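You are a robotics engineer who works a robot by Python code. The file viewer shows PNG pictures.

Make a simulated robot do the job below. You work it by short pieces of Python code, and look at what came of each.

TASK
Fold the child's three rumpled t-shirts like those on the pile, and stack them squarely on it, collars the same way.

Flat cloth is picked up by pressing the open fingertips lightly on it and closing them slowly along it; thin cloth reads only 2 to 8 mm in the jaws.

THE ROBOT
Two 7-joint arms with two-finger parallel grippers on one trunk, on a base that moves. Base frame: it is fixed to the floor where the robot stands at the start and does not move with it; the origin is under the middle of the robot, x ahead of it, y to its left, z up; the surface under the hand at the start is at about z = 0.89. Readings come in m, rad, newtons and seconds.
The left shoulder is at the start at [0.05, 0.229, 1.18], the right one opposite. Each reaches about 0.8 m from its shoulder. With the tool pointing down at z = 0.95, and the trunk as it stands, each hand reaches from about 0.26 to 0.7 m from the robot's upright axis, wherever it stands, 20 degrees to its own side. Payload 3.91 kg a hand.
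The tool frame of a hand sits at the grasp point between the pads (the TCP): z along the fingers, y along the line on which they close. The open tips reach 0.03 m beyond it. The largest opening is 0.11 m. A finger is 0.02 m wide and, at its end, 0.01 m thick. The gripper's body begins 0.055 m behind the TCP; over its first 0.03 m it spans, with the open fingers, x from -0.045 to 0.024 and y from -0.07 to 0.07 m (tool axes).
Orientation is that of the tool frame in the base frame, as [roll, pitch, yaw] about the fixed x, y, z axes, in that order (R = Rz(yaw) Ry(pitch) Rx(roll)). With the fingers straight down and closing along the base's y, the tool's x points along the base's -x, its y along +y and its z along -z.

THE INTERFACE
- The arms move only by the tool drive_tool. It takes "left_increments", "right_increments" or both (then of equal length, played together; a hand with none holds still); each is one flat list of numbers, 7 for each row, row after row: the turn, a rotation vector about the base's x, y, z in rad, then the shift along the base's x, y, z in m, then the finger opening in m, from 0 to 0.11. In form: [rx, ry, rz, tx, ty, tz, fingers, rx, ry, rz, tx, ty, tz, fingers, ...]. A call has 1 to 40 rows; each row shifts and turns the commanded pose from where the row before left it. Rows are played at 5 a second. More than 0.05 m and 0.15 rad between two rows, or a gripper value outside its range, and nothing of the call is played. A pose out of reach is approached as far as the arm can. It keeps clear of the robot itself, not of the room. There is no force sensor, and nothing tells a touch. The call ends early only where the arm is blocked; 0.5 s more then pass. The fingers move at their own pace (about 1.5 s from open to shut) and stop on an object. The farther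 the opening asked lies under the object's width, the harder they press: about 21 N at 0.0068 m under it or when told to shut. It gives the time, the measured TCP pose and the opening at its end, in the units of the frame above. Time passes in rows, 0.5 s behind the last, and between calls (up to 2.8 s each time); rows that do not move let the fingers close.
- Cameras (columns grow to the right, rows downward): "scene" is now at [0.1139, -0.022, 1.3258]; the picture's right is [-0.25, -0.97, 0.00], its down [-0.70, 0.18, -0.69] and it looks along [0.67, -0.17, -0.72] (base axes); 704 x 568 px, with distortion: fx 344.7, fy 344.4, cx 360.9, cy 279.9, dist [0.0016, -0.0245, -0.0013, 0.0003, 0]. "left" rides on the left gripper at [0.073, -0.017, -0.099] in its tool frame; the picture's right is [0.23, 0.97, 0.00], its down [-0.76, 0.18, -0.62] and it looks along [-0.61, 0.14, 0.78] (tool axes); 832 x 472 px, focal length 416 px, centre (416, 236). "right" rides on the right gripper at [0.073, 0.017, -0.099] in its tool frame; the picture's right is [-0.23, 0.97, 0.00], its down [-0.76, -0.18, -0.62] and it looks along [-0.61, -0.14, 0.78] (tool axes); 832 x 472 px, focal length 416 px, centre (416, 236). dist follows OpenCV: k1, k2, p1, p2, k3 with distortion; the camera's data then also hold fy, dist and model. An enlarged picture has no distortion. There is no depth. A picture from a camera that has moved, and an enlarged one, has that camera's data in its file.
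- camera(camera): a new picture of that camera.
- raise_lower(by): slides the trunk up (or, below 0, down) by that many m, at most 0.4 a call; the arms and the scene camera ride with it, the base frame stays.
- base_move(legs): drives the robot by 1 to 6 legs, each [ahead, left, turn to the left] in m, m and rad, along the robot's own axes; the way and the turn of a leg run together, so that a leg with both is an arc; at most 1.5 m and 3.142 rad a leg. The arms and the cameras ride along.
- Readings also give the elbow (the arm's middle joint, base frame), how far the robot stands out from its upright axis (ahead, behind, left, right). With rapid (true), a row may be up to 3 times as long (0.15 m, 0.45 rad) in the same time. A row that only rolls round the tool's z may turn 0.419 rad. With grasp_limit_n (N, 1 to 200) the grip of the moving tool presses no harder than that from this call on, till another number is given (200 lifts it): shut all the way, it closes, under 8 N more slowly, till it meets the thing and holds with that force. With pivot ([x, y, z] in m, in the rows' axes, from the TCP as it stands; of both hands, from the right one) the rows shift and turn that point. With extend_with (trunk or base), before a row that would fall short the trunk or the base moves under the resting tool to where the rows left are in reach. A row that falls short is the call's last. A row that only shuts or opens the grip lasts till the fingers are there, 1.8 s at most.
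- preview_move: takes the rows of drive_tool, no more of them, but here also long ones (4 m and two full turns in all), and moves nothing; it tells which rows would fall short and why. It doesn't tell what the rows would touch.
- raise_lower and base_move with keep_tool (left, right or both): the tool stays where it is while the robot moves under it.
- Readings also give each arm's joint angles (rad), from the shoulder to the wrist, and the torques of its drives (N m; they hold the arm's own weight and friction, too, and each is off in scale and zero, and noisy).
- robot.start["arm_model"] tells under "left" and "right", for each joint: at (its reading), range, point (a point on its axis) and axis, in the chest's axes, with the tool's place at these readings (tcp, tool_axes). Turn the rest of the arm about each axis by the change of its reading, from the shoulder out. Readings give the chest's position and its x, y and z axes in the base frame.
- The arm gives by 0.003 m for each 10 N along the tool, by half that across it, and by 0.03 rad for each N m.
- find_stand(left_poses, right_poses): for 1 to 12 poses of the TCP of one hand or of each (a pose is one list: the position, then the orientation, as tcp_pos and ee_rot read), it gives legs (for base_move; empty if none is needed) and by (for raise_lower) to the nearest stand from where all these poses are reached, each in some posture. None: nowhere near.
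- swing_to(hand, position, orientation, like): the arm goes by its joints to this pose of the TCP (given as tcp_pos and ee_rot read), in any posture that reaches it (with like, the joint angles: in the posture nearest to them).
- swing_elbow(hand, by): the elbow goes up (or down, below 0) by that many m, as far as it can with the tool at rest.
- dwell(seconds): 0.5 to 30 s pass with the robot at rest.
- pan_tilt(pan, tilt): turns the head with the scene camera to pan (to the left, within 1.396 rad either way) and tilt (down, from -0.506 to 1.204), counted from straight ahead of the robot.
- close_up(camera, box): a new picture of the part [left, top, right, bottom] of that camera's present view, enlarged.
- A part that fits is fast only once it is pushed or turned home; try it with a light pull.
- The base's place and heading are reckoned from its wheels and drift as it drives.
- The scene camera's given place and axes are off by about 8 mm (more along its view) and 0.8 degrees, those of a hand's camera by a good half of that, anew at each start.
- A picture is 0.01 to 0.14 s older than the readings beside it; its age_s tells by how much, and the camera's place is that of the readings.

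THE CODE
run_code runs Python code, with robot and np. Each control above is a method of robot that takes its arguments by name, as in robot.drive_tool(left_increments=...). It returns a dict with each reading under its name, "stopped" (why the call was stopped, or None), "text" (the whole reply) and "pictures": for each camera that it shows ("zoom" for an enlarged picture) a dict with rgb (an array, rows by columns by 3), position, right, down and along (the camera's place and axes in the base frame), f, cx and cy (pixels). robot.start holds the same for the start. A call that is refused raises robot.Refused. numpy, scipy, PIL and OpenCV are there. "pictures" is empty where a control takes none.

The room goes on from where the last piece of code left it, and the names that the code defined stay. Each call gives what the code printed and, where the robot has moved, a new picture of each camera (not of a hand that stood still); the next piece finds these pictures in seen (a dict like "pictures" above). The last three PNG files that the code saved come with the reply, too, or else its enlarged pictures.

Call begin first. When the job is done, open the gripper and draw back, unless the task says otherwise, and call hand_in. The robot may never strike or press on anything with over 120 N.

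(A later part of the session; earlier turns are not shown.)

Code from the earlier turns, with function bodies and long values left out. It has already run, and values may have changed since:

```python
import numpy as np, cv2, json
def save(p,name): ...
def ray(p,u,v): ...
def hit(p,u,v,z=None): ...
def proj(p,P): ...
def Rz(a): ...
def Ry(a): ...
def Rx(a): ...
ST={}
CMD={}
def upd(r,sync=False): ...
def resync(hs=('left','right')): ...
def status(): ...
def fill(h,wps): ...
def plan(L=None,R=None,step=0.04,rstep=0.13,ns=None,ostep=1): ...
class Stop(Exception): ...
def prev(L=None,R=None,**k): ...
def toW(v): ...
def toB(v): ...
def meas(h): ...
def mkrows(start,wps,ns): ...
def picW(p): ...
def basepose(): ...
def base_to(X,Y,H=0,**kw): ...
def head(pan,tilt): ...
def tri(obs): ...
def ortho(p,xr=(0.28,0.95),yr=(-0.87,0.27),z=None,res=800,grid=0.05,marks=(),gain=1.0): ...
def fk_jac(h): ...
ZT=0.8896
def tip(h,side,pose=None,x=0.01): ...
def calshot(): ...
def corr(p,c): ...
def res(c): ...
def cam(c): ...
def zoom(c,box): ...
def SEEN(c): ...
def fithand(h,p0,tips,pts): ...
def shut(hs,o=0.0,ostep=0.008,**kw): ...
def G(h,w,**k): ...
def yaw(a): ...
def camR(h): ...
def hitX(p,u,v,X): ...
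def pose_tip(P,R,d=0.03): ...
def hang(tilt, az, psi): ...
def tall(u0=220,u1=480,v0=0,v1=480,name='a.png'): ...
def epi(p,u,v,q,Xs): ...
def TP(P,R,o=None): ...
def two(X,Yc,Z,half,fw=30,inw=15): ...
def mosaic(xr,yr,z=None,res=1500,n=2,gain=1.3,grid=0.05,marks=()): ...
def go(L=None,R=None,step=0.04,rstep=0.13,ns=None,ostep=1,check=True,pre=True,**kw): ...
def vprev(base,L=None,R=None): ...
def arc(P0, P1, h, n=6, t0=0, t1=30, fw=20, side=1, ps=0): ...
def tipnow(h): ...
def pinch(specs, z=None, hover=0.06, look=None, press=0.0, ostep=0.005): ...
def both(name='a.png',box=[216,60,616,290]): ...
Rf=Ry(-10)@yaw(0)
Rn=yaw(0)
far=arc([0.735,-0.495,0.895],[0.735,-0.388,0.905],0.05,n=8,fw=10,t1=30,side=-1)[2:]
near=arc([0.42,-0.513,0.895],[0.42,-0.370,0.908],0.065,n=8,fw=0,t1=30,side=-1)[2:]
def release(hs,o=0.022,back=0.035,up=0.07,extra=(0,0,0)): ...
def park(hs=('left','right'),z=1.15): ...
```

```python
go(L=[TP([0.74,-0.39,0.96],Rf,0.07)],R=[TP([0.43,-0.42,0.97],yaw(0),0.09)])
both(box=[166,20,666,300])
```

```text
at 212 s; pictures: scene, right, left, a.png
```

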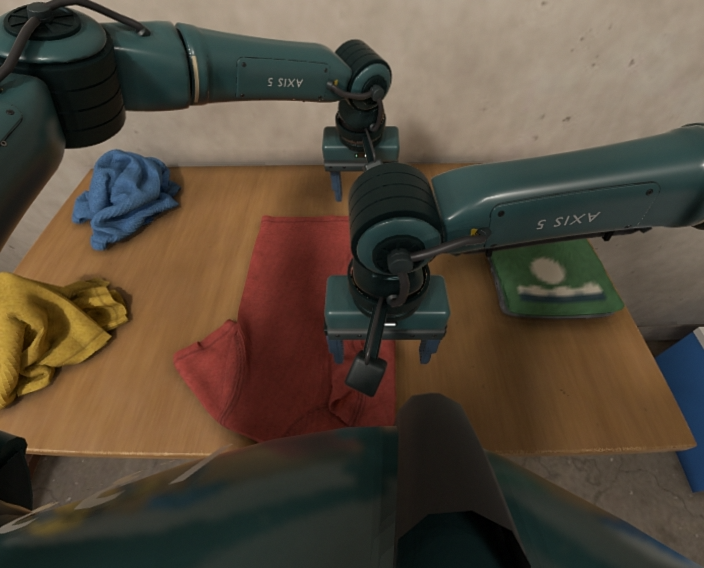

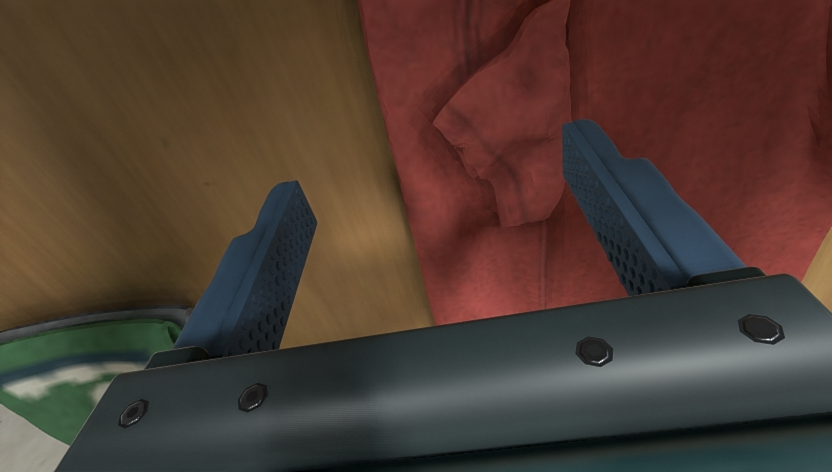

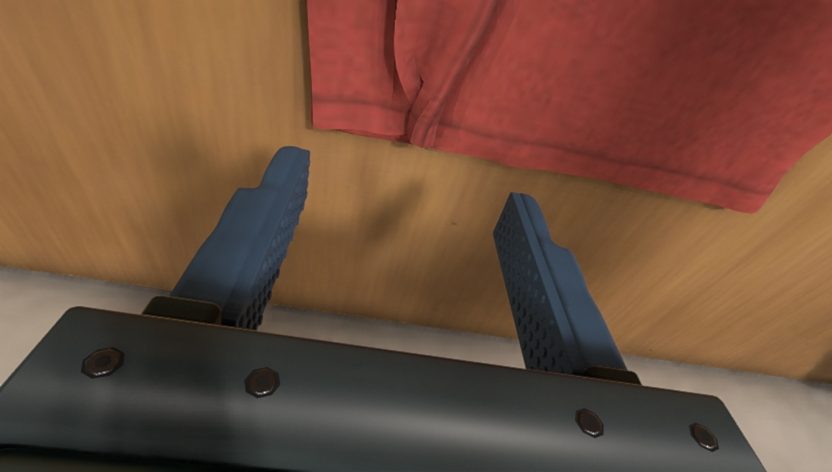

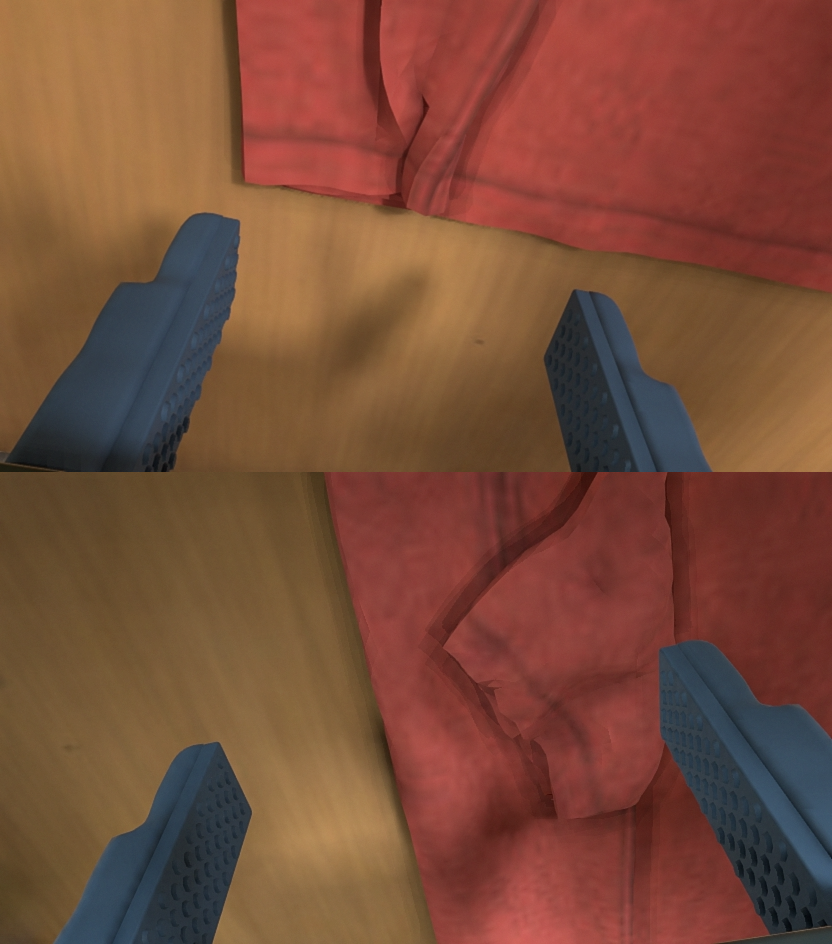

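```python
def tri2(Pw,camp,p,u,v):
    A=np.zeros((3,3)); b=np.zeros(3); L=[]
    for o,d in [(camp,np.array(Pw)-camp),(p['position'],ray(p,u,v))]:
        d=d/np.linalg.norm(d); M=np.eye(3)-np.outer(d,d); A+=M; b+=M@o; L.append((M,o))
    X=np.linalg.solve(A,b); return X,[round(float(np.linalg.norm(M@(X-o))),4) for M,o in L]
sc=SEEN('scene')['position']; pr=SEEN('right'); pl=SEEN('left')
print(tri2([0.4365,-0.419,ZT+0.008],sc,pr,433,123))
print(tri2([0.509,-0.393,ZT+0.008],sc,pr,501,226))
print(tri2([0.766,-0.386,ZT+0.008],sc,pl,422,147))
print(tri2([0.765,-0.438,ZT+0.008],sc,pl,313,128))
print(tri2([0.761,-0.197,ZT+0.008],sc,pl,757,211))
for uv in [(313,128),(422,147),(436,140),(405,110),(420,80)]: print(hit(pl,*uv,z=ZT+0.012))
```

```text
(array([ 0.3444, -0.4091,  1.1229]), [0.0008, 0.0008])
(array([ 0.4975, -0.3934,  0.918 ]), [0.0001, 0.0001])
(array([ 0.7543, -0.3862,  0.9081]), [0.0001, 0.0001])
(array([ 0.7632, -0.4377,  0.8991]), [0.0002, 0.0002])
(array([ 0.7562, -0.199 ,  0.9002]), [0.0014, 0.0014])
[ 0.7613 -0.4371  0.9016]
[ 0.7589 -0.3853  0.9016]
[ 0.7533 -0.3798  0.9016]
[ 0.7415 -0.3973  0.9016]
[ 0.7261 -0.394   0.9016]
at 212 s; pictures: none, as the robot has not moved
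```

```python
G('left',[TP([0.745,-0.392,0.93],Rf,0.0),TP([0.745,-0.392,0.93],Rf,0.0),TP([0.745,-0.392,ZT+0.0085],Rf),TP([0.745,-0.37,ZT+0.0075],Rf),TP([0.745,-0.368,0.96],Rf,0.06)],ns=[3,3,5,6,4])
pinch({'right':((0.44,-0.395),(0,-1),yaw(0),0.036)},z=ZT+0.0065,hover=0.04)
G('right',[TP(tipnow('right')+[0,0.012,0.025],yaw(0))],step=0.01)
both(box=[166,20,666,300])
```

```text
pinch {'right': (0.0039, array([-0.0011,  0.0009,  0.0009]))}
at 227 s; pictures: scene, right, left, a.png
```

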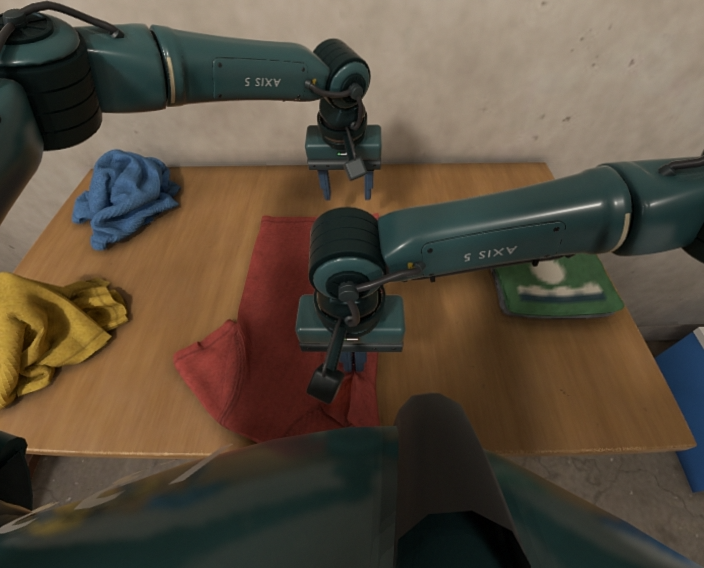

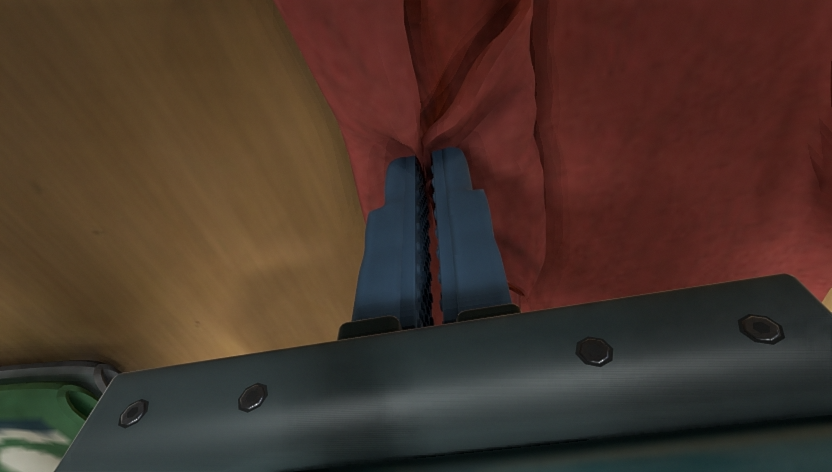

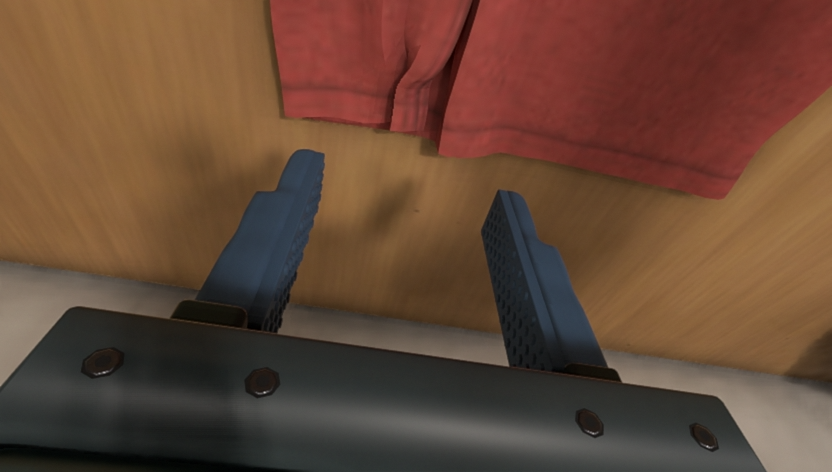

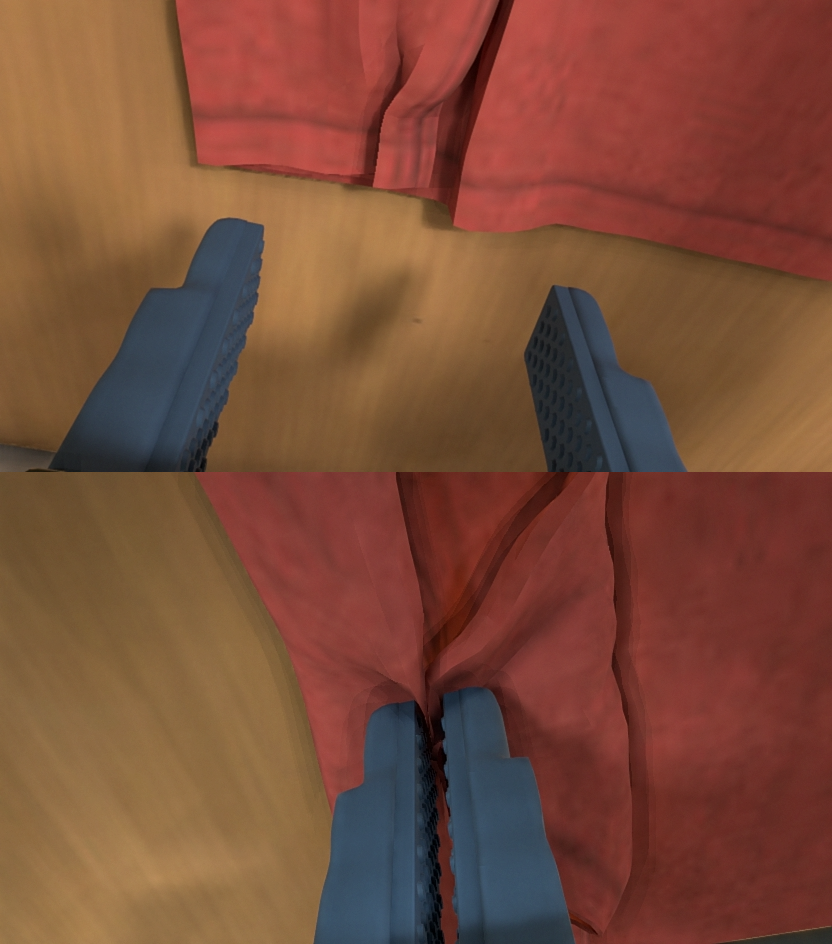

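```python
G('right',[TP([0.44,-0.397,ZT+0.008],yaw(0)),TP([0.44,-0.397,ZT+0.0065],yaw(0)),TP([0.44,-0.413,ZT+0.0065],yaw(0),0.036),TP([0.44,-0.413,0.97],yaw(0))],ns=[4,1,7,5])
both(box=[166,20,666,300])
go(R=[([0.45,-0.5,1.05],yaw(-10))],L=[([0.66,-0.2,1.08],yaw(0))]); park()
save(mosaic((0.30,0.82),(-0.6,-0.08),z=ZT+0.008),'b.png')
```

```text
at 234 s; pictures: scene, right, left, a.png, b.png
```

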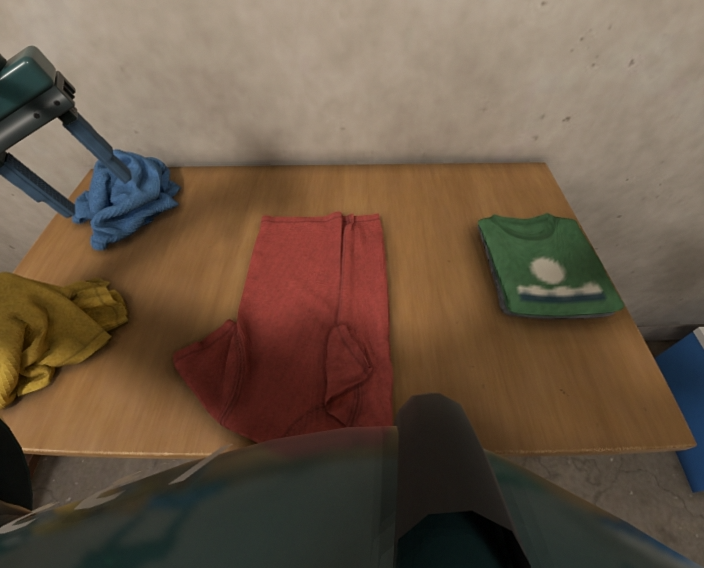

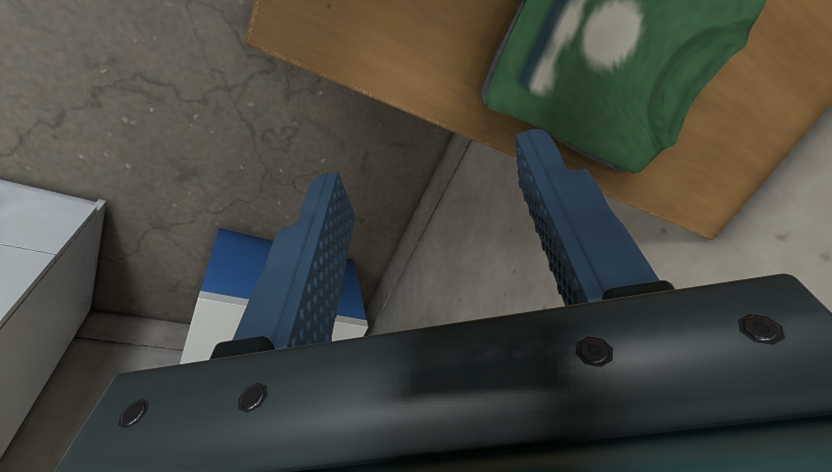

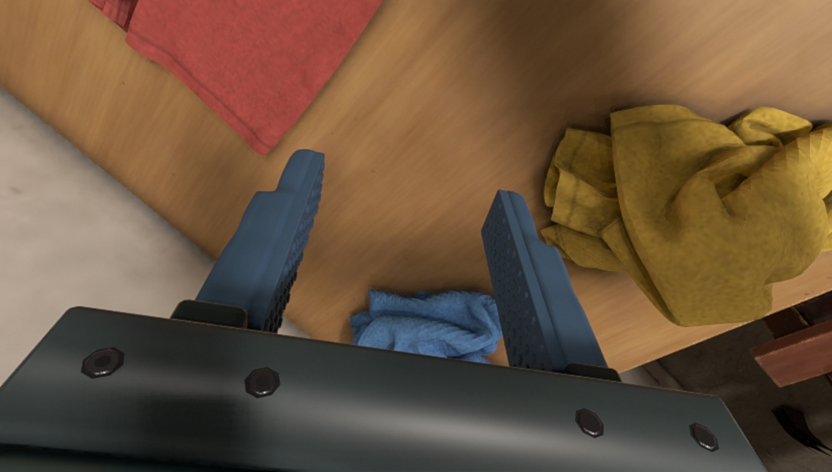

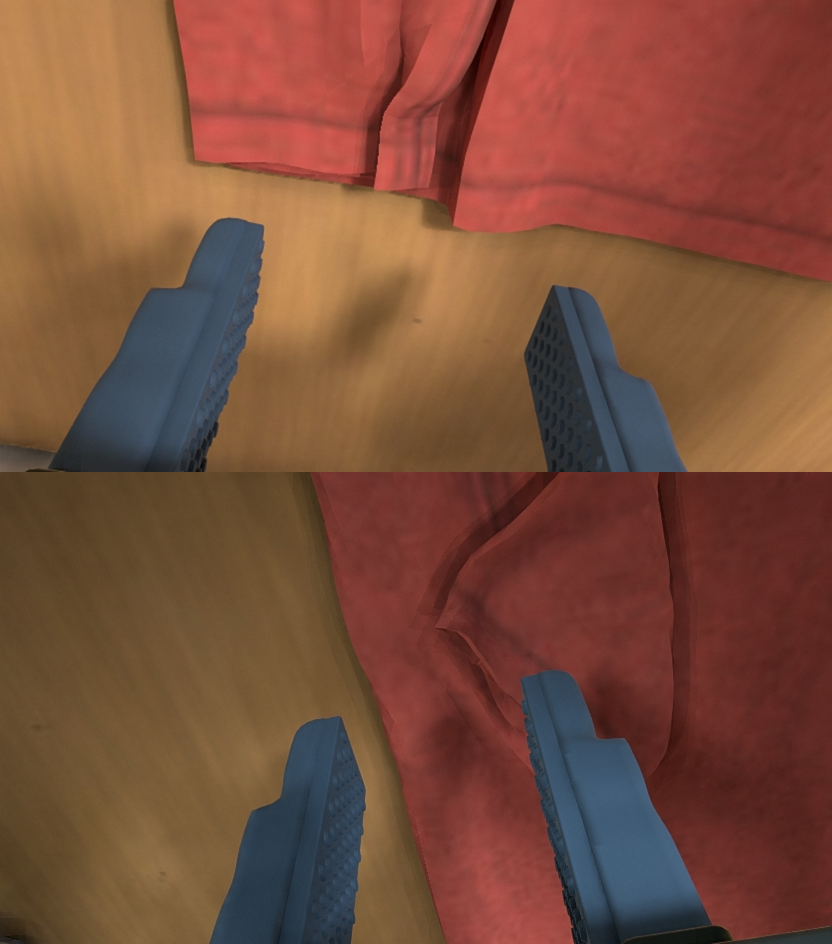

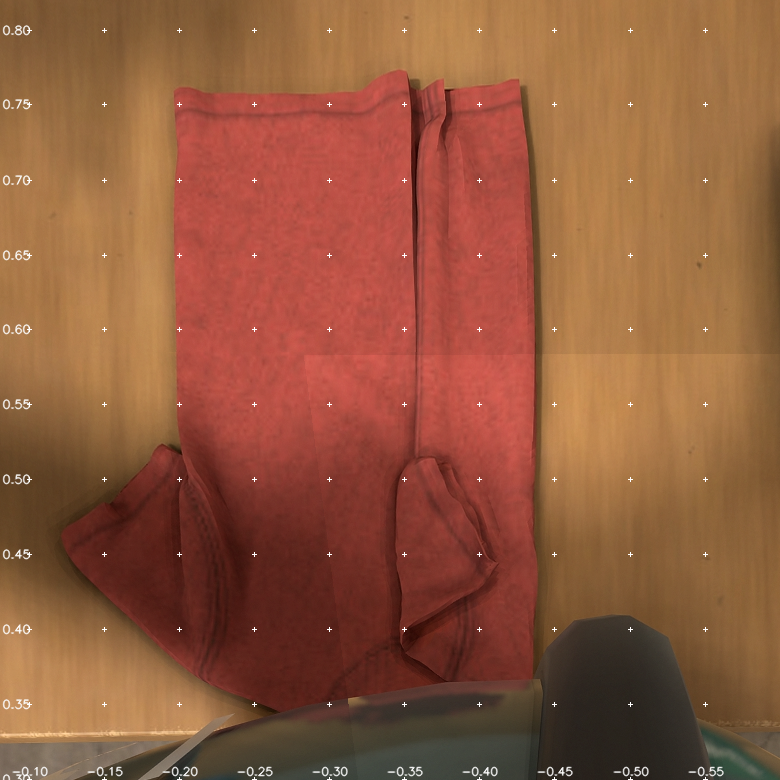

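```python
go(L=[TP([0.68,-0.3,1.03],Rf,0.0),TP([0.725,-0.408,0.93],Rf,0.0)],R=[TP([0.44,-0.55,1.03],yaw(0),0.036),TP([0.44,-0.41,0.97],yaw(0),0.036)])
G('left',[TP([0.725,-0.408,ZT+0.0065],Rf),TP([0.725,-0.423,ZT+0.0065],Rf),TP([0.725,-0.423,0.93],Rf),TP([0.735,-0.37,0.96],Rf,0.07)],ns=[5,6,3,3])
pinch({'right':((0.442,-0.39),(0,-1),yaw(0),0.034)},z=ZT+0.0105,hover=0.04)
G('right',[TP(tipnow('right')+[0,0.012,0.02],yaw(0))],step=0.01)
both(box=[166,20,666,300])
```

```text
pinch {'right': (0.0044, array([-0.0006,  0.0002,  0.0003]))}
at 251 s; pictures: scene, right, left, a.png
```

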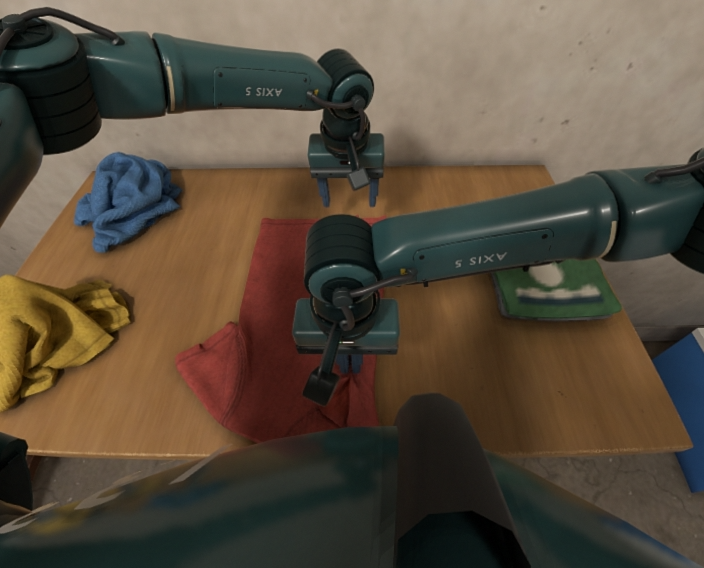

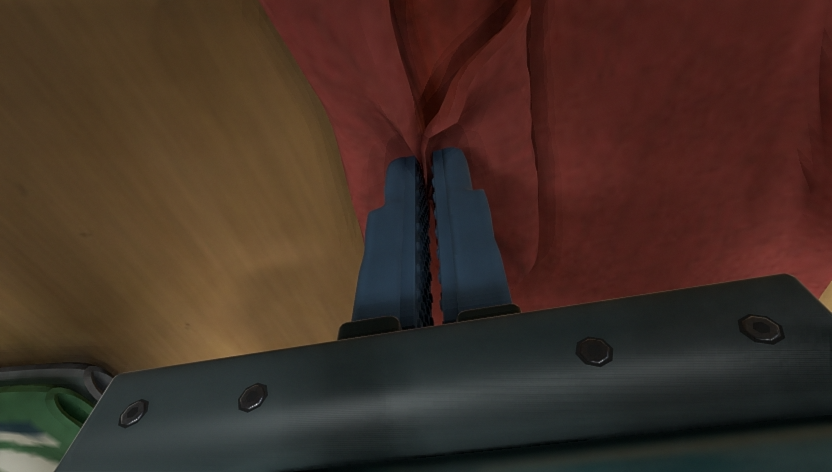

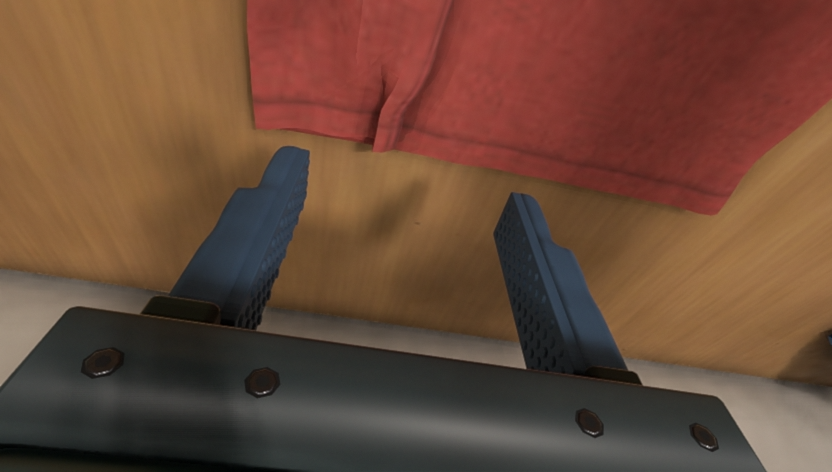

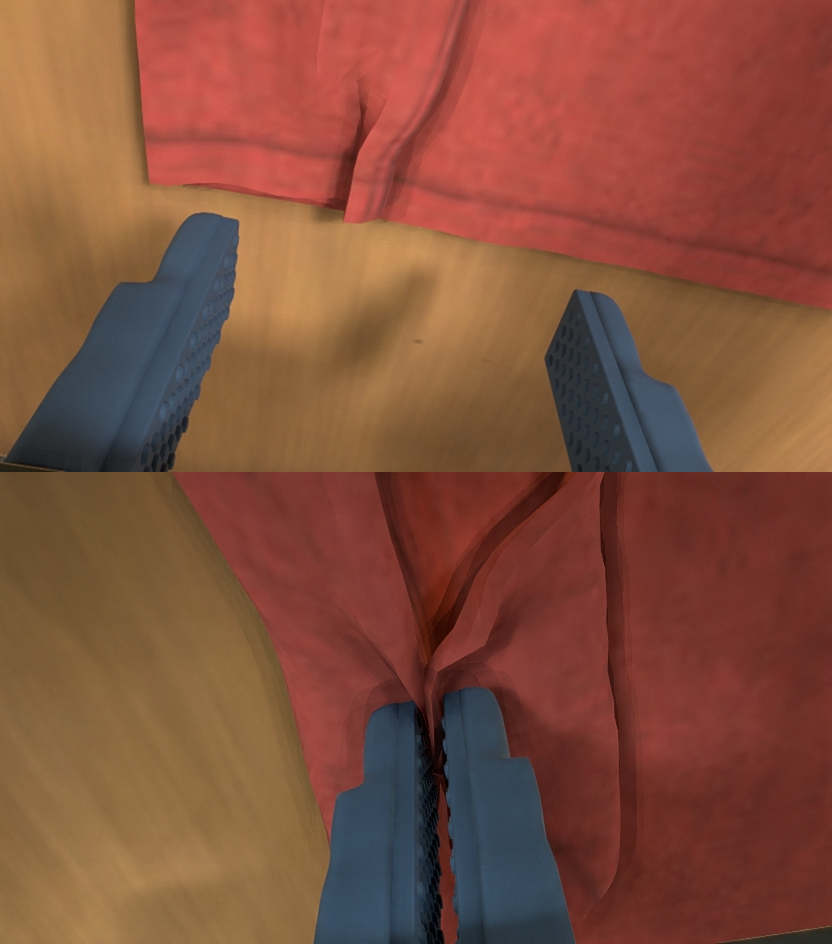

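```python
G('right',[TP([0.442,-0.392,ZT+0.009],yaw(0)),TP([0.442,-0.392,ZT+0.007],yaw(0)),TP([0.442,-0.412,ZT+0.007],yaw(0),0.044),TP([0.442,-0.412,0.97],yaw(0))],ns=[4,1,8,5])
go(R=[([0.45,-0.5,1.05],yaw(-10))],L=[([0.66,-0.2,1.08],yaw(0))]); park()
base_to(0.125,-0.325,10); head(-0.17,0.92)
save(mosaic((0.30,0.82),(-0.6,-0.08),z=ZT+0.006),'b.png')
```

```text
base [ 0.1233 -0.3287 10.5728] None
at 263 s; pictures: scene, right, left, b.png
```

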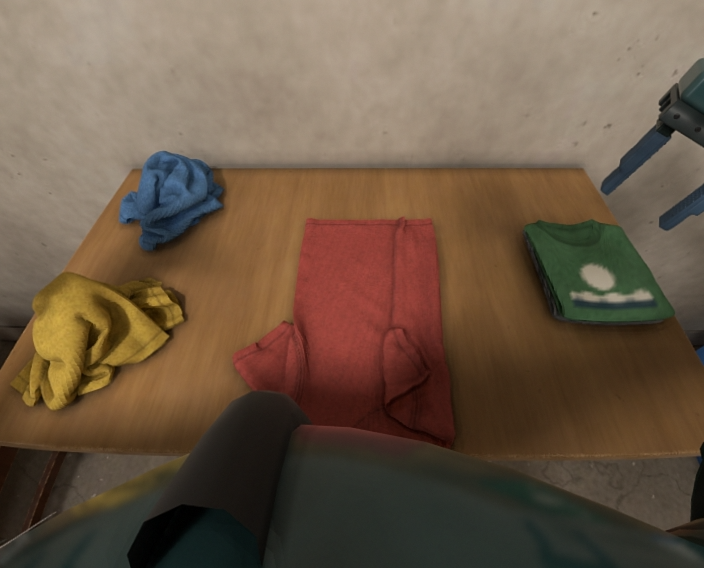

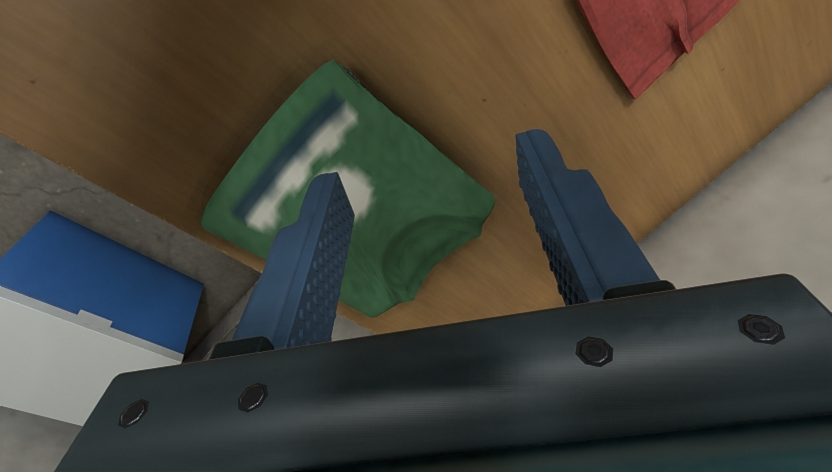

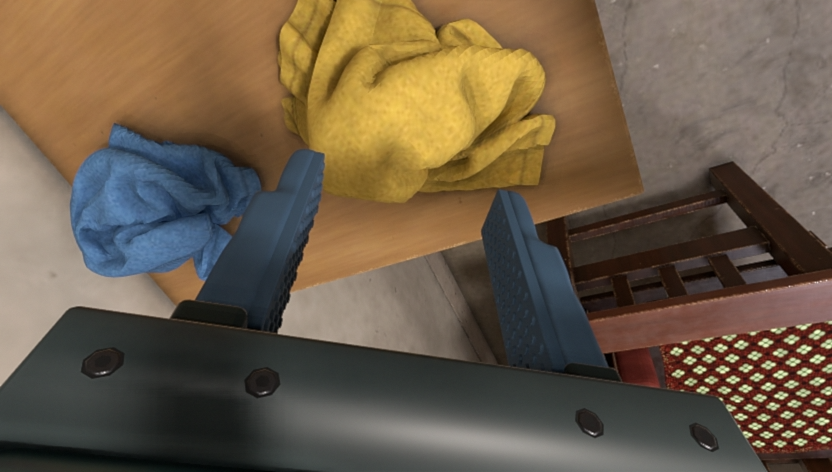

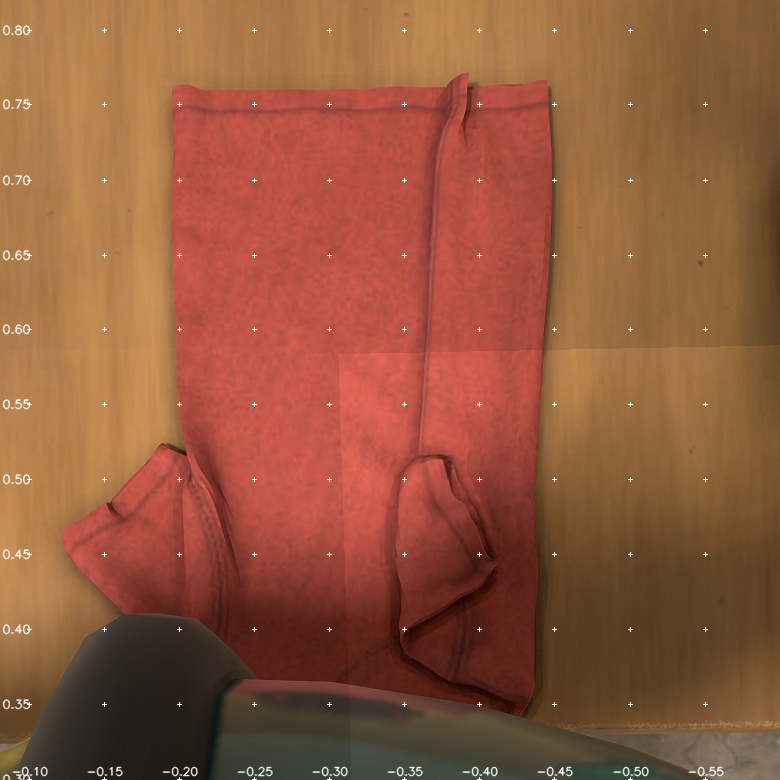

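```python
go(R=[TP([0.68,-0.45,1.05],Rf,0.04),TP([0.738,-0.195,0.98],Rf)],L=[TP([0.45,-0.06,1.08],Rn,0.04),TP([0.455,-0.125,0.98],Rn)])
pinch({'right':((0.738,-0.214),(0,1),Rf,0.04),'left':((0.455,-0.145),(0,1),Rn,0.04)},look=both)
go(R=[TP(tipnow('right')+[0,-0.002,0.015],Rf)],L=[TP(tipnow('left')+[-0.008,0.006,0.03],Rn)],step=0.01); status()
```

```text
pinch {'right': (0.0023, array([ 0.0007, -0.0009,  0.0024])), 'left': (0.0023, array([0.0002, 0.0014, 0.0017]))}
left p [ 0.4468 -0.1355  0.9512] err [-0.0002  0.0015  0.0011] rerr 0.005 open 0.0021 q [ 1.66  0.67 -1.99  2.13 -1.7   1.22 -1.85] elb [0.36 0.09 1.25]
right p [ 0.733  -0.2143  0.9382] err [ 0.0002 -0.0003  0.0018] rerr 0.004 open 0.0023 q [ 1.4  -0.12 -1.65  0.58 -1.75  1.3  -2.22] elb [ 0.45 -0.48  1.17]
t 272.7 base [0.0898, -0.3391, 0.084] chest [0.0882, -0.3361, 1.2296]
at 273 s; pictures: scene, right, left, a.png
```

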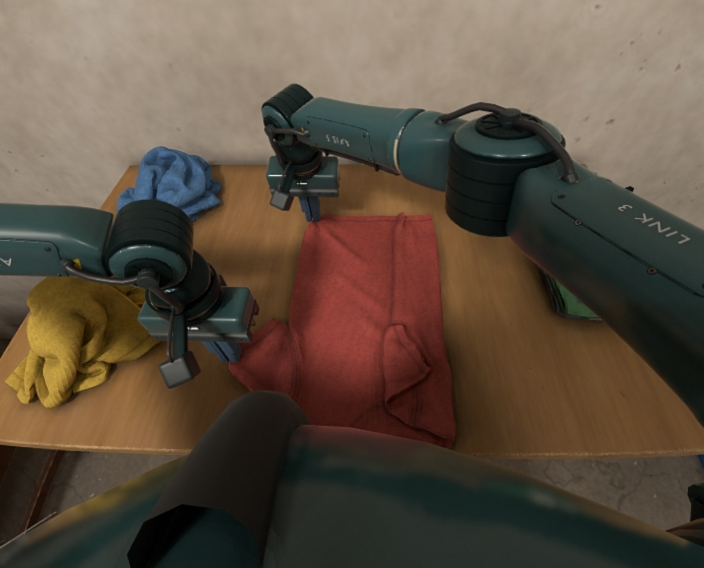

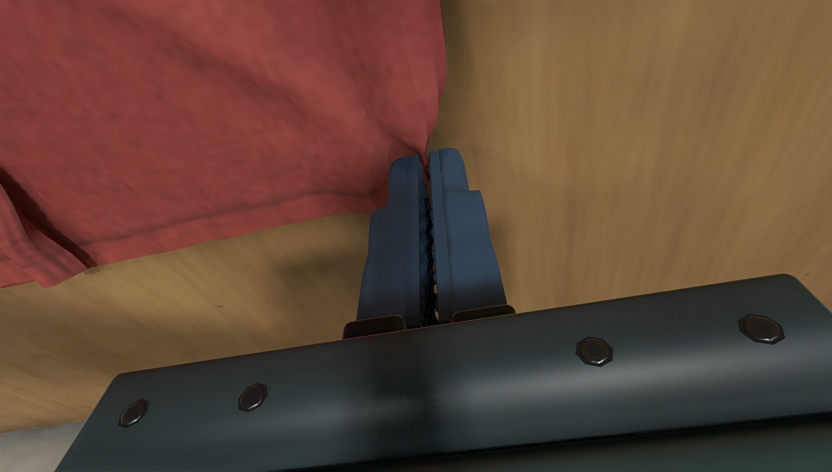

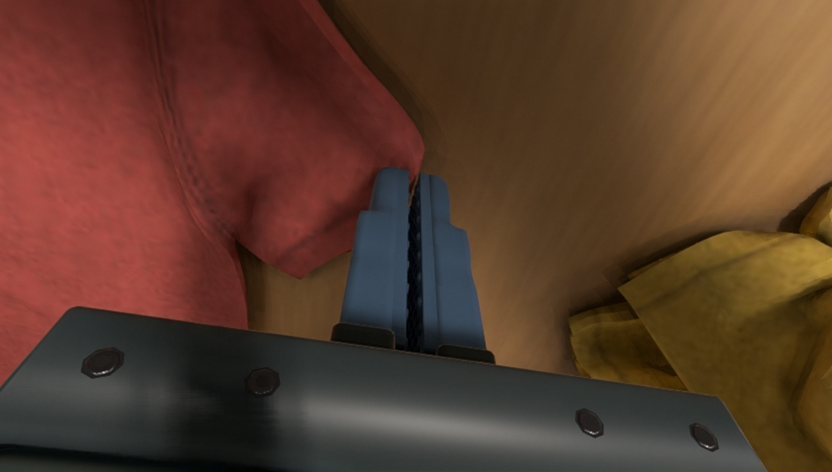

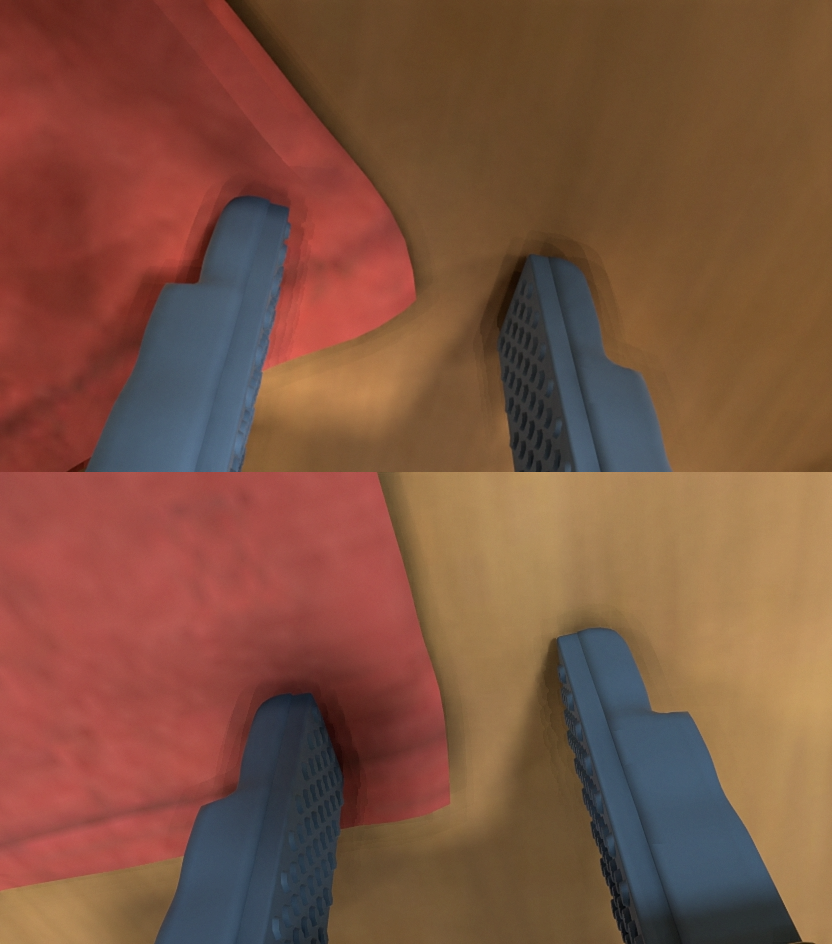

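```python
far=arc([0.738,-0.214,0.895],[0.738,-0.335,0.907],0.055,n=8,fw=10,t1=35,side=1)[2:]
near=arc([0.447,-0.132,0.895],[0.447,-0.403,0.918],0.115,n=8,fw=0,t1=20,side=1)[2:]
go(R=far,L=near,step=0.018); status()
```

```text
left p [ 0.448  -0.4125  0.9473] err [0.001  0.0007 0.0011] rerr 0.006 open 0.0021 q [ 1.38 -0.41 -1.77  1.3  -1.71  1.75 -1.59] elb [ 0.4  -0.22  1.18]
right p [ 0.7344 -0.353   0.9334] err [ 0.0016 -0.001   0.0022] rerr 0.002 open 0.0022 q [ 1.17  0.63 -1.38  1.27 -1.52  0.88 -2.43] elb [ 0.41 -0.71  1.13]
t 278.0 base [0.0898, -0.3391, 0.084] chest [0.0894, -0.3349, 1.2324]
at 278 s; pictures: scene, right, left
```

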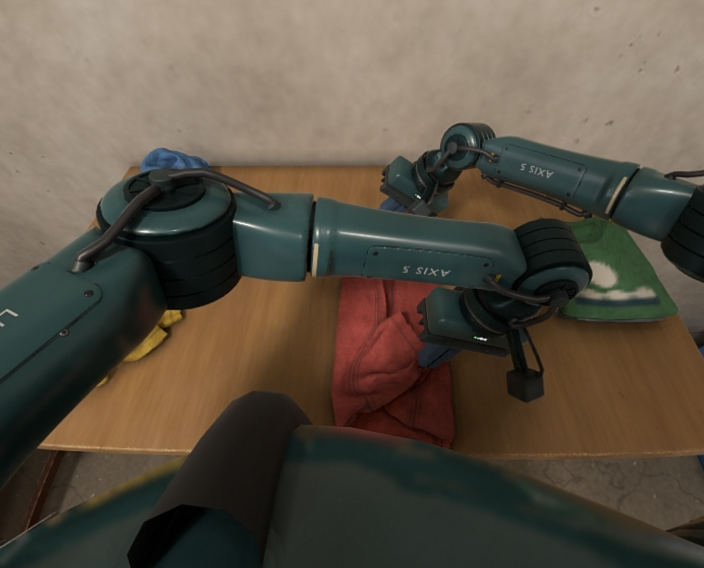

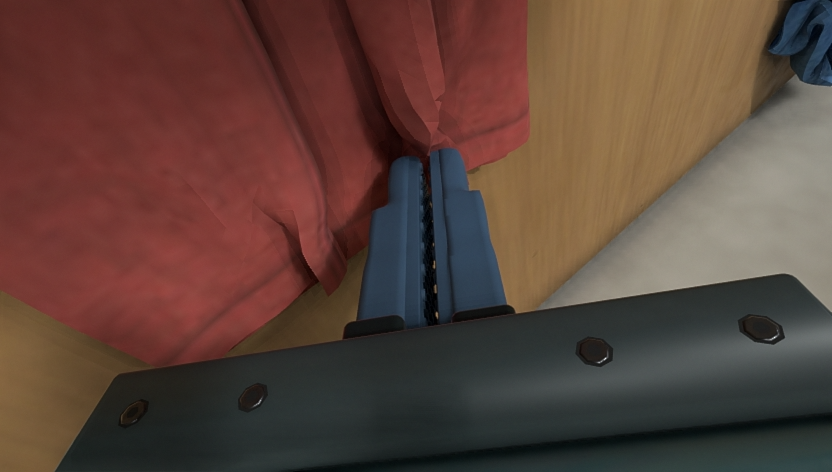

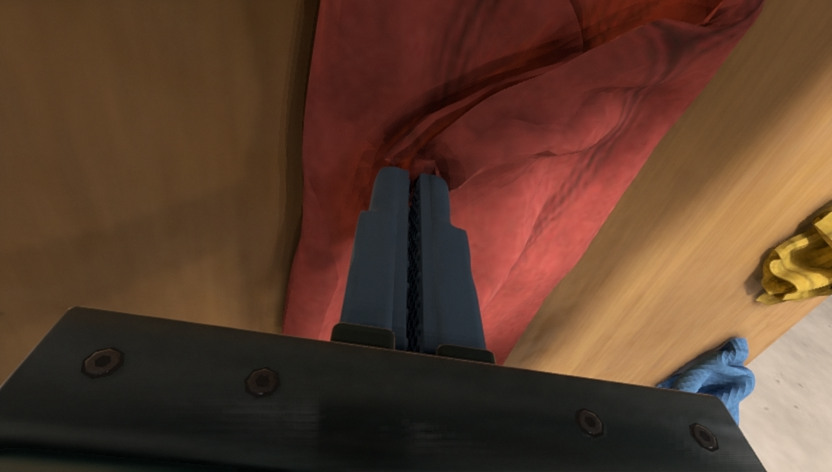

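```python
s=SEEN('scene'); pr=SEEN('right'); pl=SEEN('left')
for uv in [(333,420),(332,380),(336,320),(340,280),(453,430),(452,380)]: print(hit(s,*uv,z=ZT+0.006))
for uv in [(529,140),(527,10),(155,365)]: print(hit(pr,*uv,z=ZT+0.006))
for uv in [(762,5),(690,100),(500,360),(285,330),(318,5)]: print(hit(pl,*uv,z=ZT+0.006))
```

```text
[ 0.3722 -0.2784  0.8956]
[ 0.426  -0.2729  0.8956]
[ 0.5231 -0.2717  0.8956]
[ 0.6023 -0.2729  0.8956]
[ 0.3635 -0.4326  0.8956]
[ 0.4298 -0.4401  0.8956]
[ 0.7667 -0.2753  0.8956]
[ 0.7101 -0.2746  0.8956]
[ 0.7475 -0.4424  0.8956]
[ 0.3671 -0.2487  0.8956]
[ 0.4096 -0.2551  0.8956]
[ 0.6146 -0.279   0.8956]
[ 0.5466 -0.4368  0.8956]
[ 0.3976 -0.4333  0.8956]
at 278 s; pictures: none, as the robot has not moved
```

```python
release(['left','right'],o=0.018,back=0.02,extra=np.array([0,-0.012,0]))
go(L=[([0.45,-0.22,1.05],yaw(10))],R=[([0.66,-0.5,1.08],yaw(0))]); park()
base_to(0.06,-0.355,0); head(0,0.9)
save(mosaic((0.30,0.82),(-0.55,-0.15),z=ZT+0.008),'b.png')
```

```text
PREVIEW left hand would fall short: row 6, 7, 8 (row 6: joint 2 at its end (1 is at the shoulder); short by 0.005 m and 0.0 rad; no clear posture reaches the last pose from here; it does with the base -0.071 m ahead and -0.071 to the left; it does with the tool turned by [-0.262, 0.035, 0.0] rad about the base axes; with extend_with the robot looks for a place from which the rows are in reach)
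Traceback (most recent call last):
  File "code54", line 2, in <module>
    release(['left','right'],o=0.018,back=0.02,extra=np.array([0,-0.012,0]))
    ~~~~~~~^^^^^^^^^^^^^^^^^^^^^^^^^^^^^^^^^^^^^^^^^^^^^^^^^^^^^^^^^^^^^^^^^
  File "code44", line 7, in release
    go(L=W.get('left'),R=W.get('right'),ns=[3,1,4,3])
    ~~^^^^^^^^^^^^^^^^^^^^^^^^^^^^^^^^^^^^^^^^^^^^^^^
  File "code38", line 12, in go
    raise Stop('preview')
Stop: preview
at 278 s; pictures: scene
```

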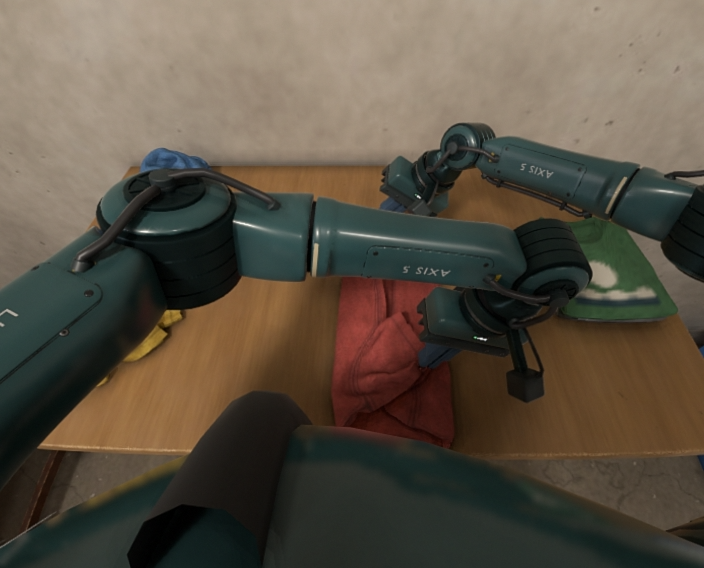

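```python
release(['right'],o=0.018,back=0.02,extra=np.array([0,-0.012,0]))
T=tipnow('left')
G('left',[TP(T+[0,0,0.003],Rx(17)@yaw(0),0.018),TP(T+[0,0,0.003],Rx(17)@yaw(0)),TP(T+[0,-0.015,0.02],Rx(10)@yaw(0)),TP(T+[0,-0.01,0.08],yaw(0))],ns=[3,1,4,3])
go(L=[([0.45,-0.22,1.05],yaw(10))],R=[([0.66,-0.5,1.08],yaw(0))]); park()
base_to(0.06,-0.355,0); head(0,0.9)
save(mosaic((0.30,0.82),(-0.55,-0.15),z=ZT+0.008),'b.png')
```

```text
base [ 0.0576 -0.3502 -0.2561] None
at 290 s; pictures: scene, right, left, b.png
```

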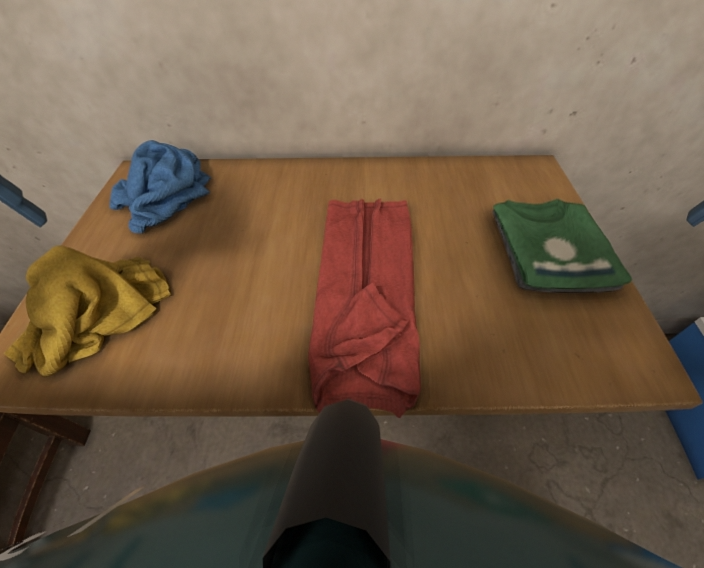

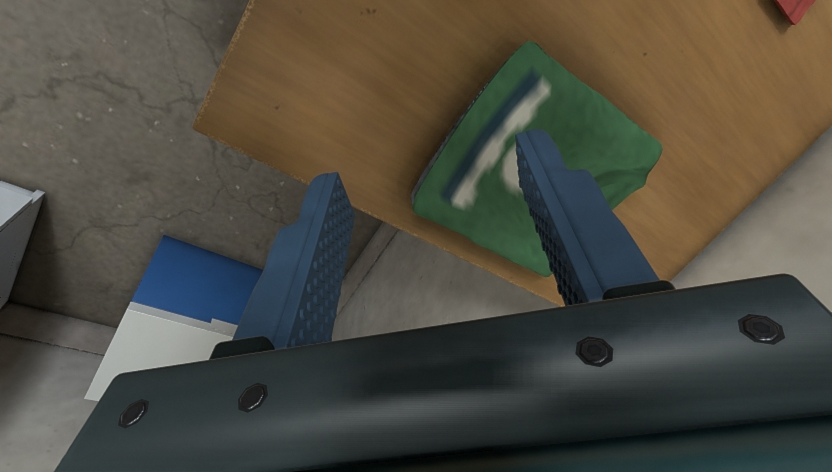

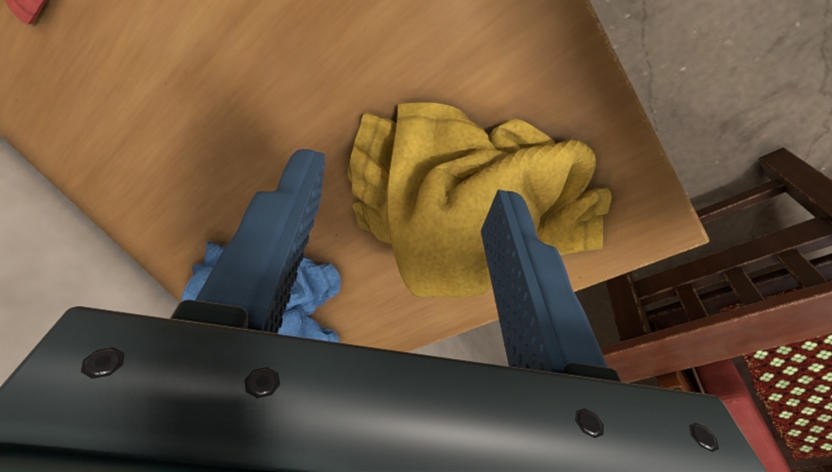

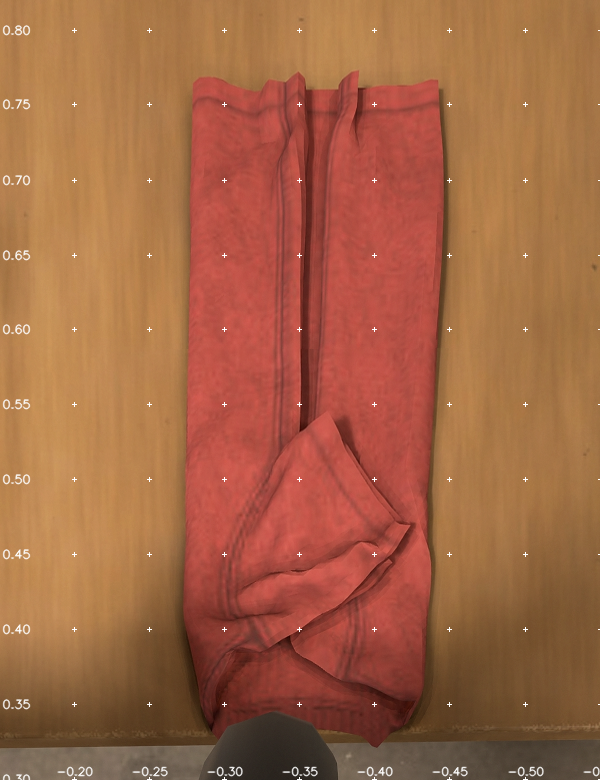

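```python
wl=[TP([0.40,-0.2,0.99],Rx(-50)@yaw(90),0.11)]; wr=[TP([0.40,-0.5,0.99],Rx(50)@yaw(-90),0.11)]
go(L=wl,R=wr)
save(zoom('scene',[290,270,450,420]),'a.png')
```

```text
at 293 s; pictures: scene, right, left, a.png
```

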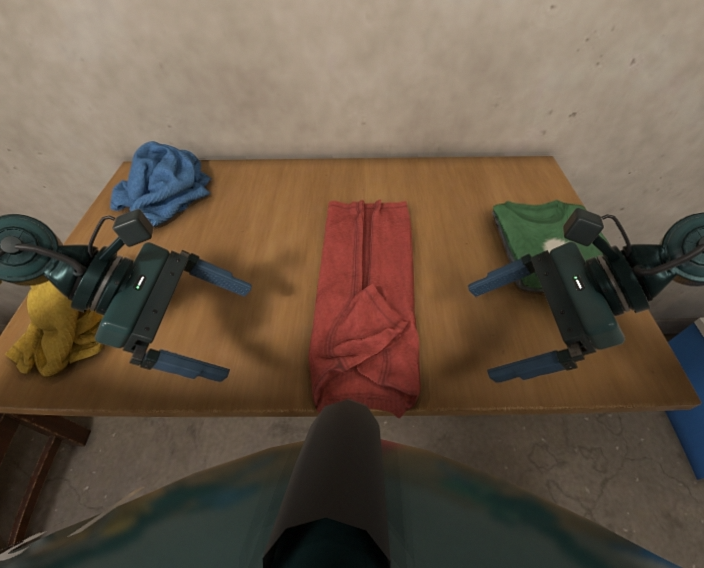

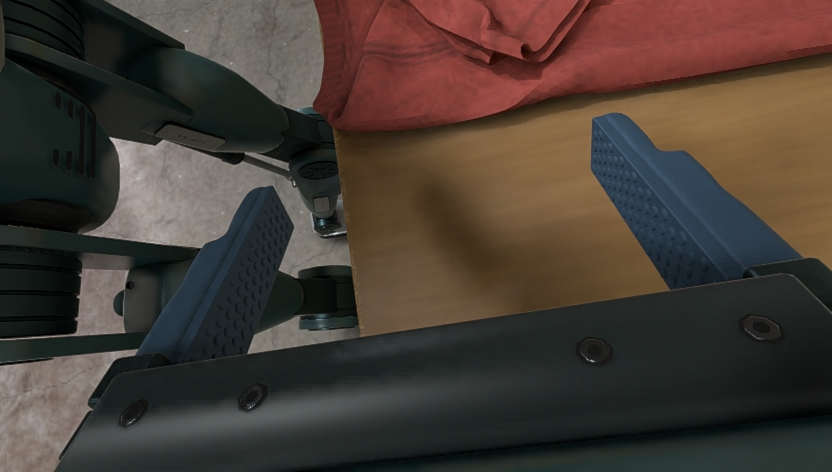

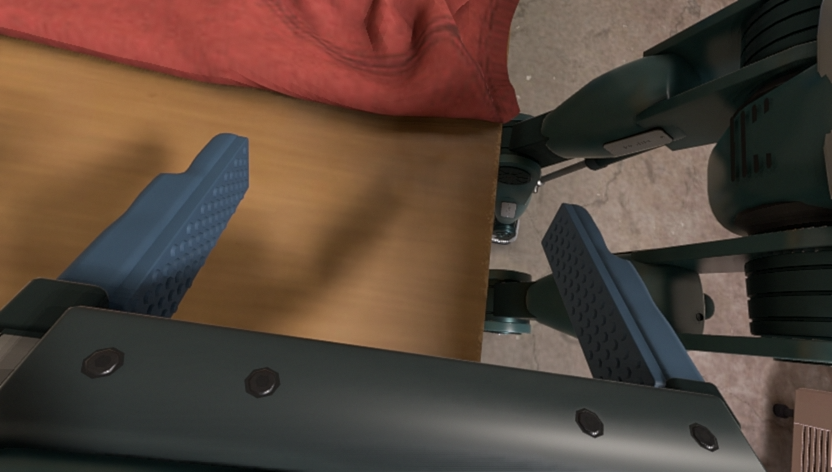

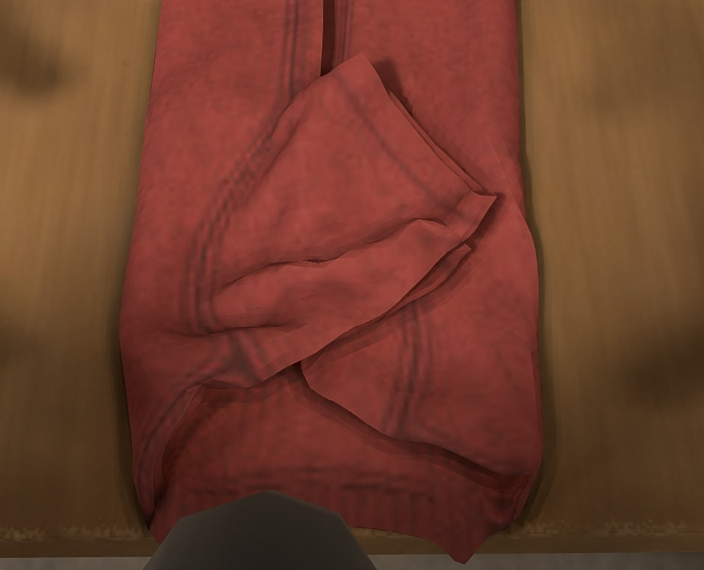

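```python
zs=zoom('scene',[290,270,450,420])
G('right',[TP([0.39,-0.44,0.96],Rx(65)@yaw(-90),0.11)])
zr=zoom('right',[250,0,600,200]); save(np.clip(zr['rgb']*1.4,0,255).astype(np.uint8),'a.png')
```

```text
at 294 s; pictures: scene, right, a.png
```

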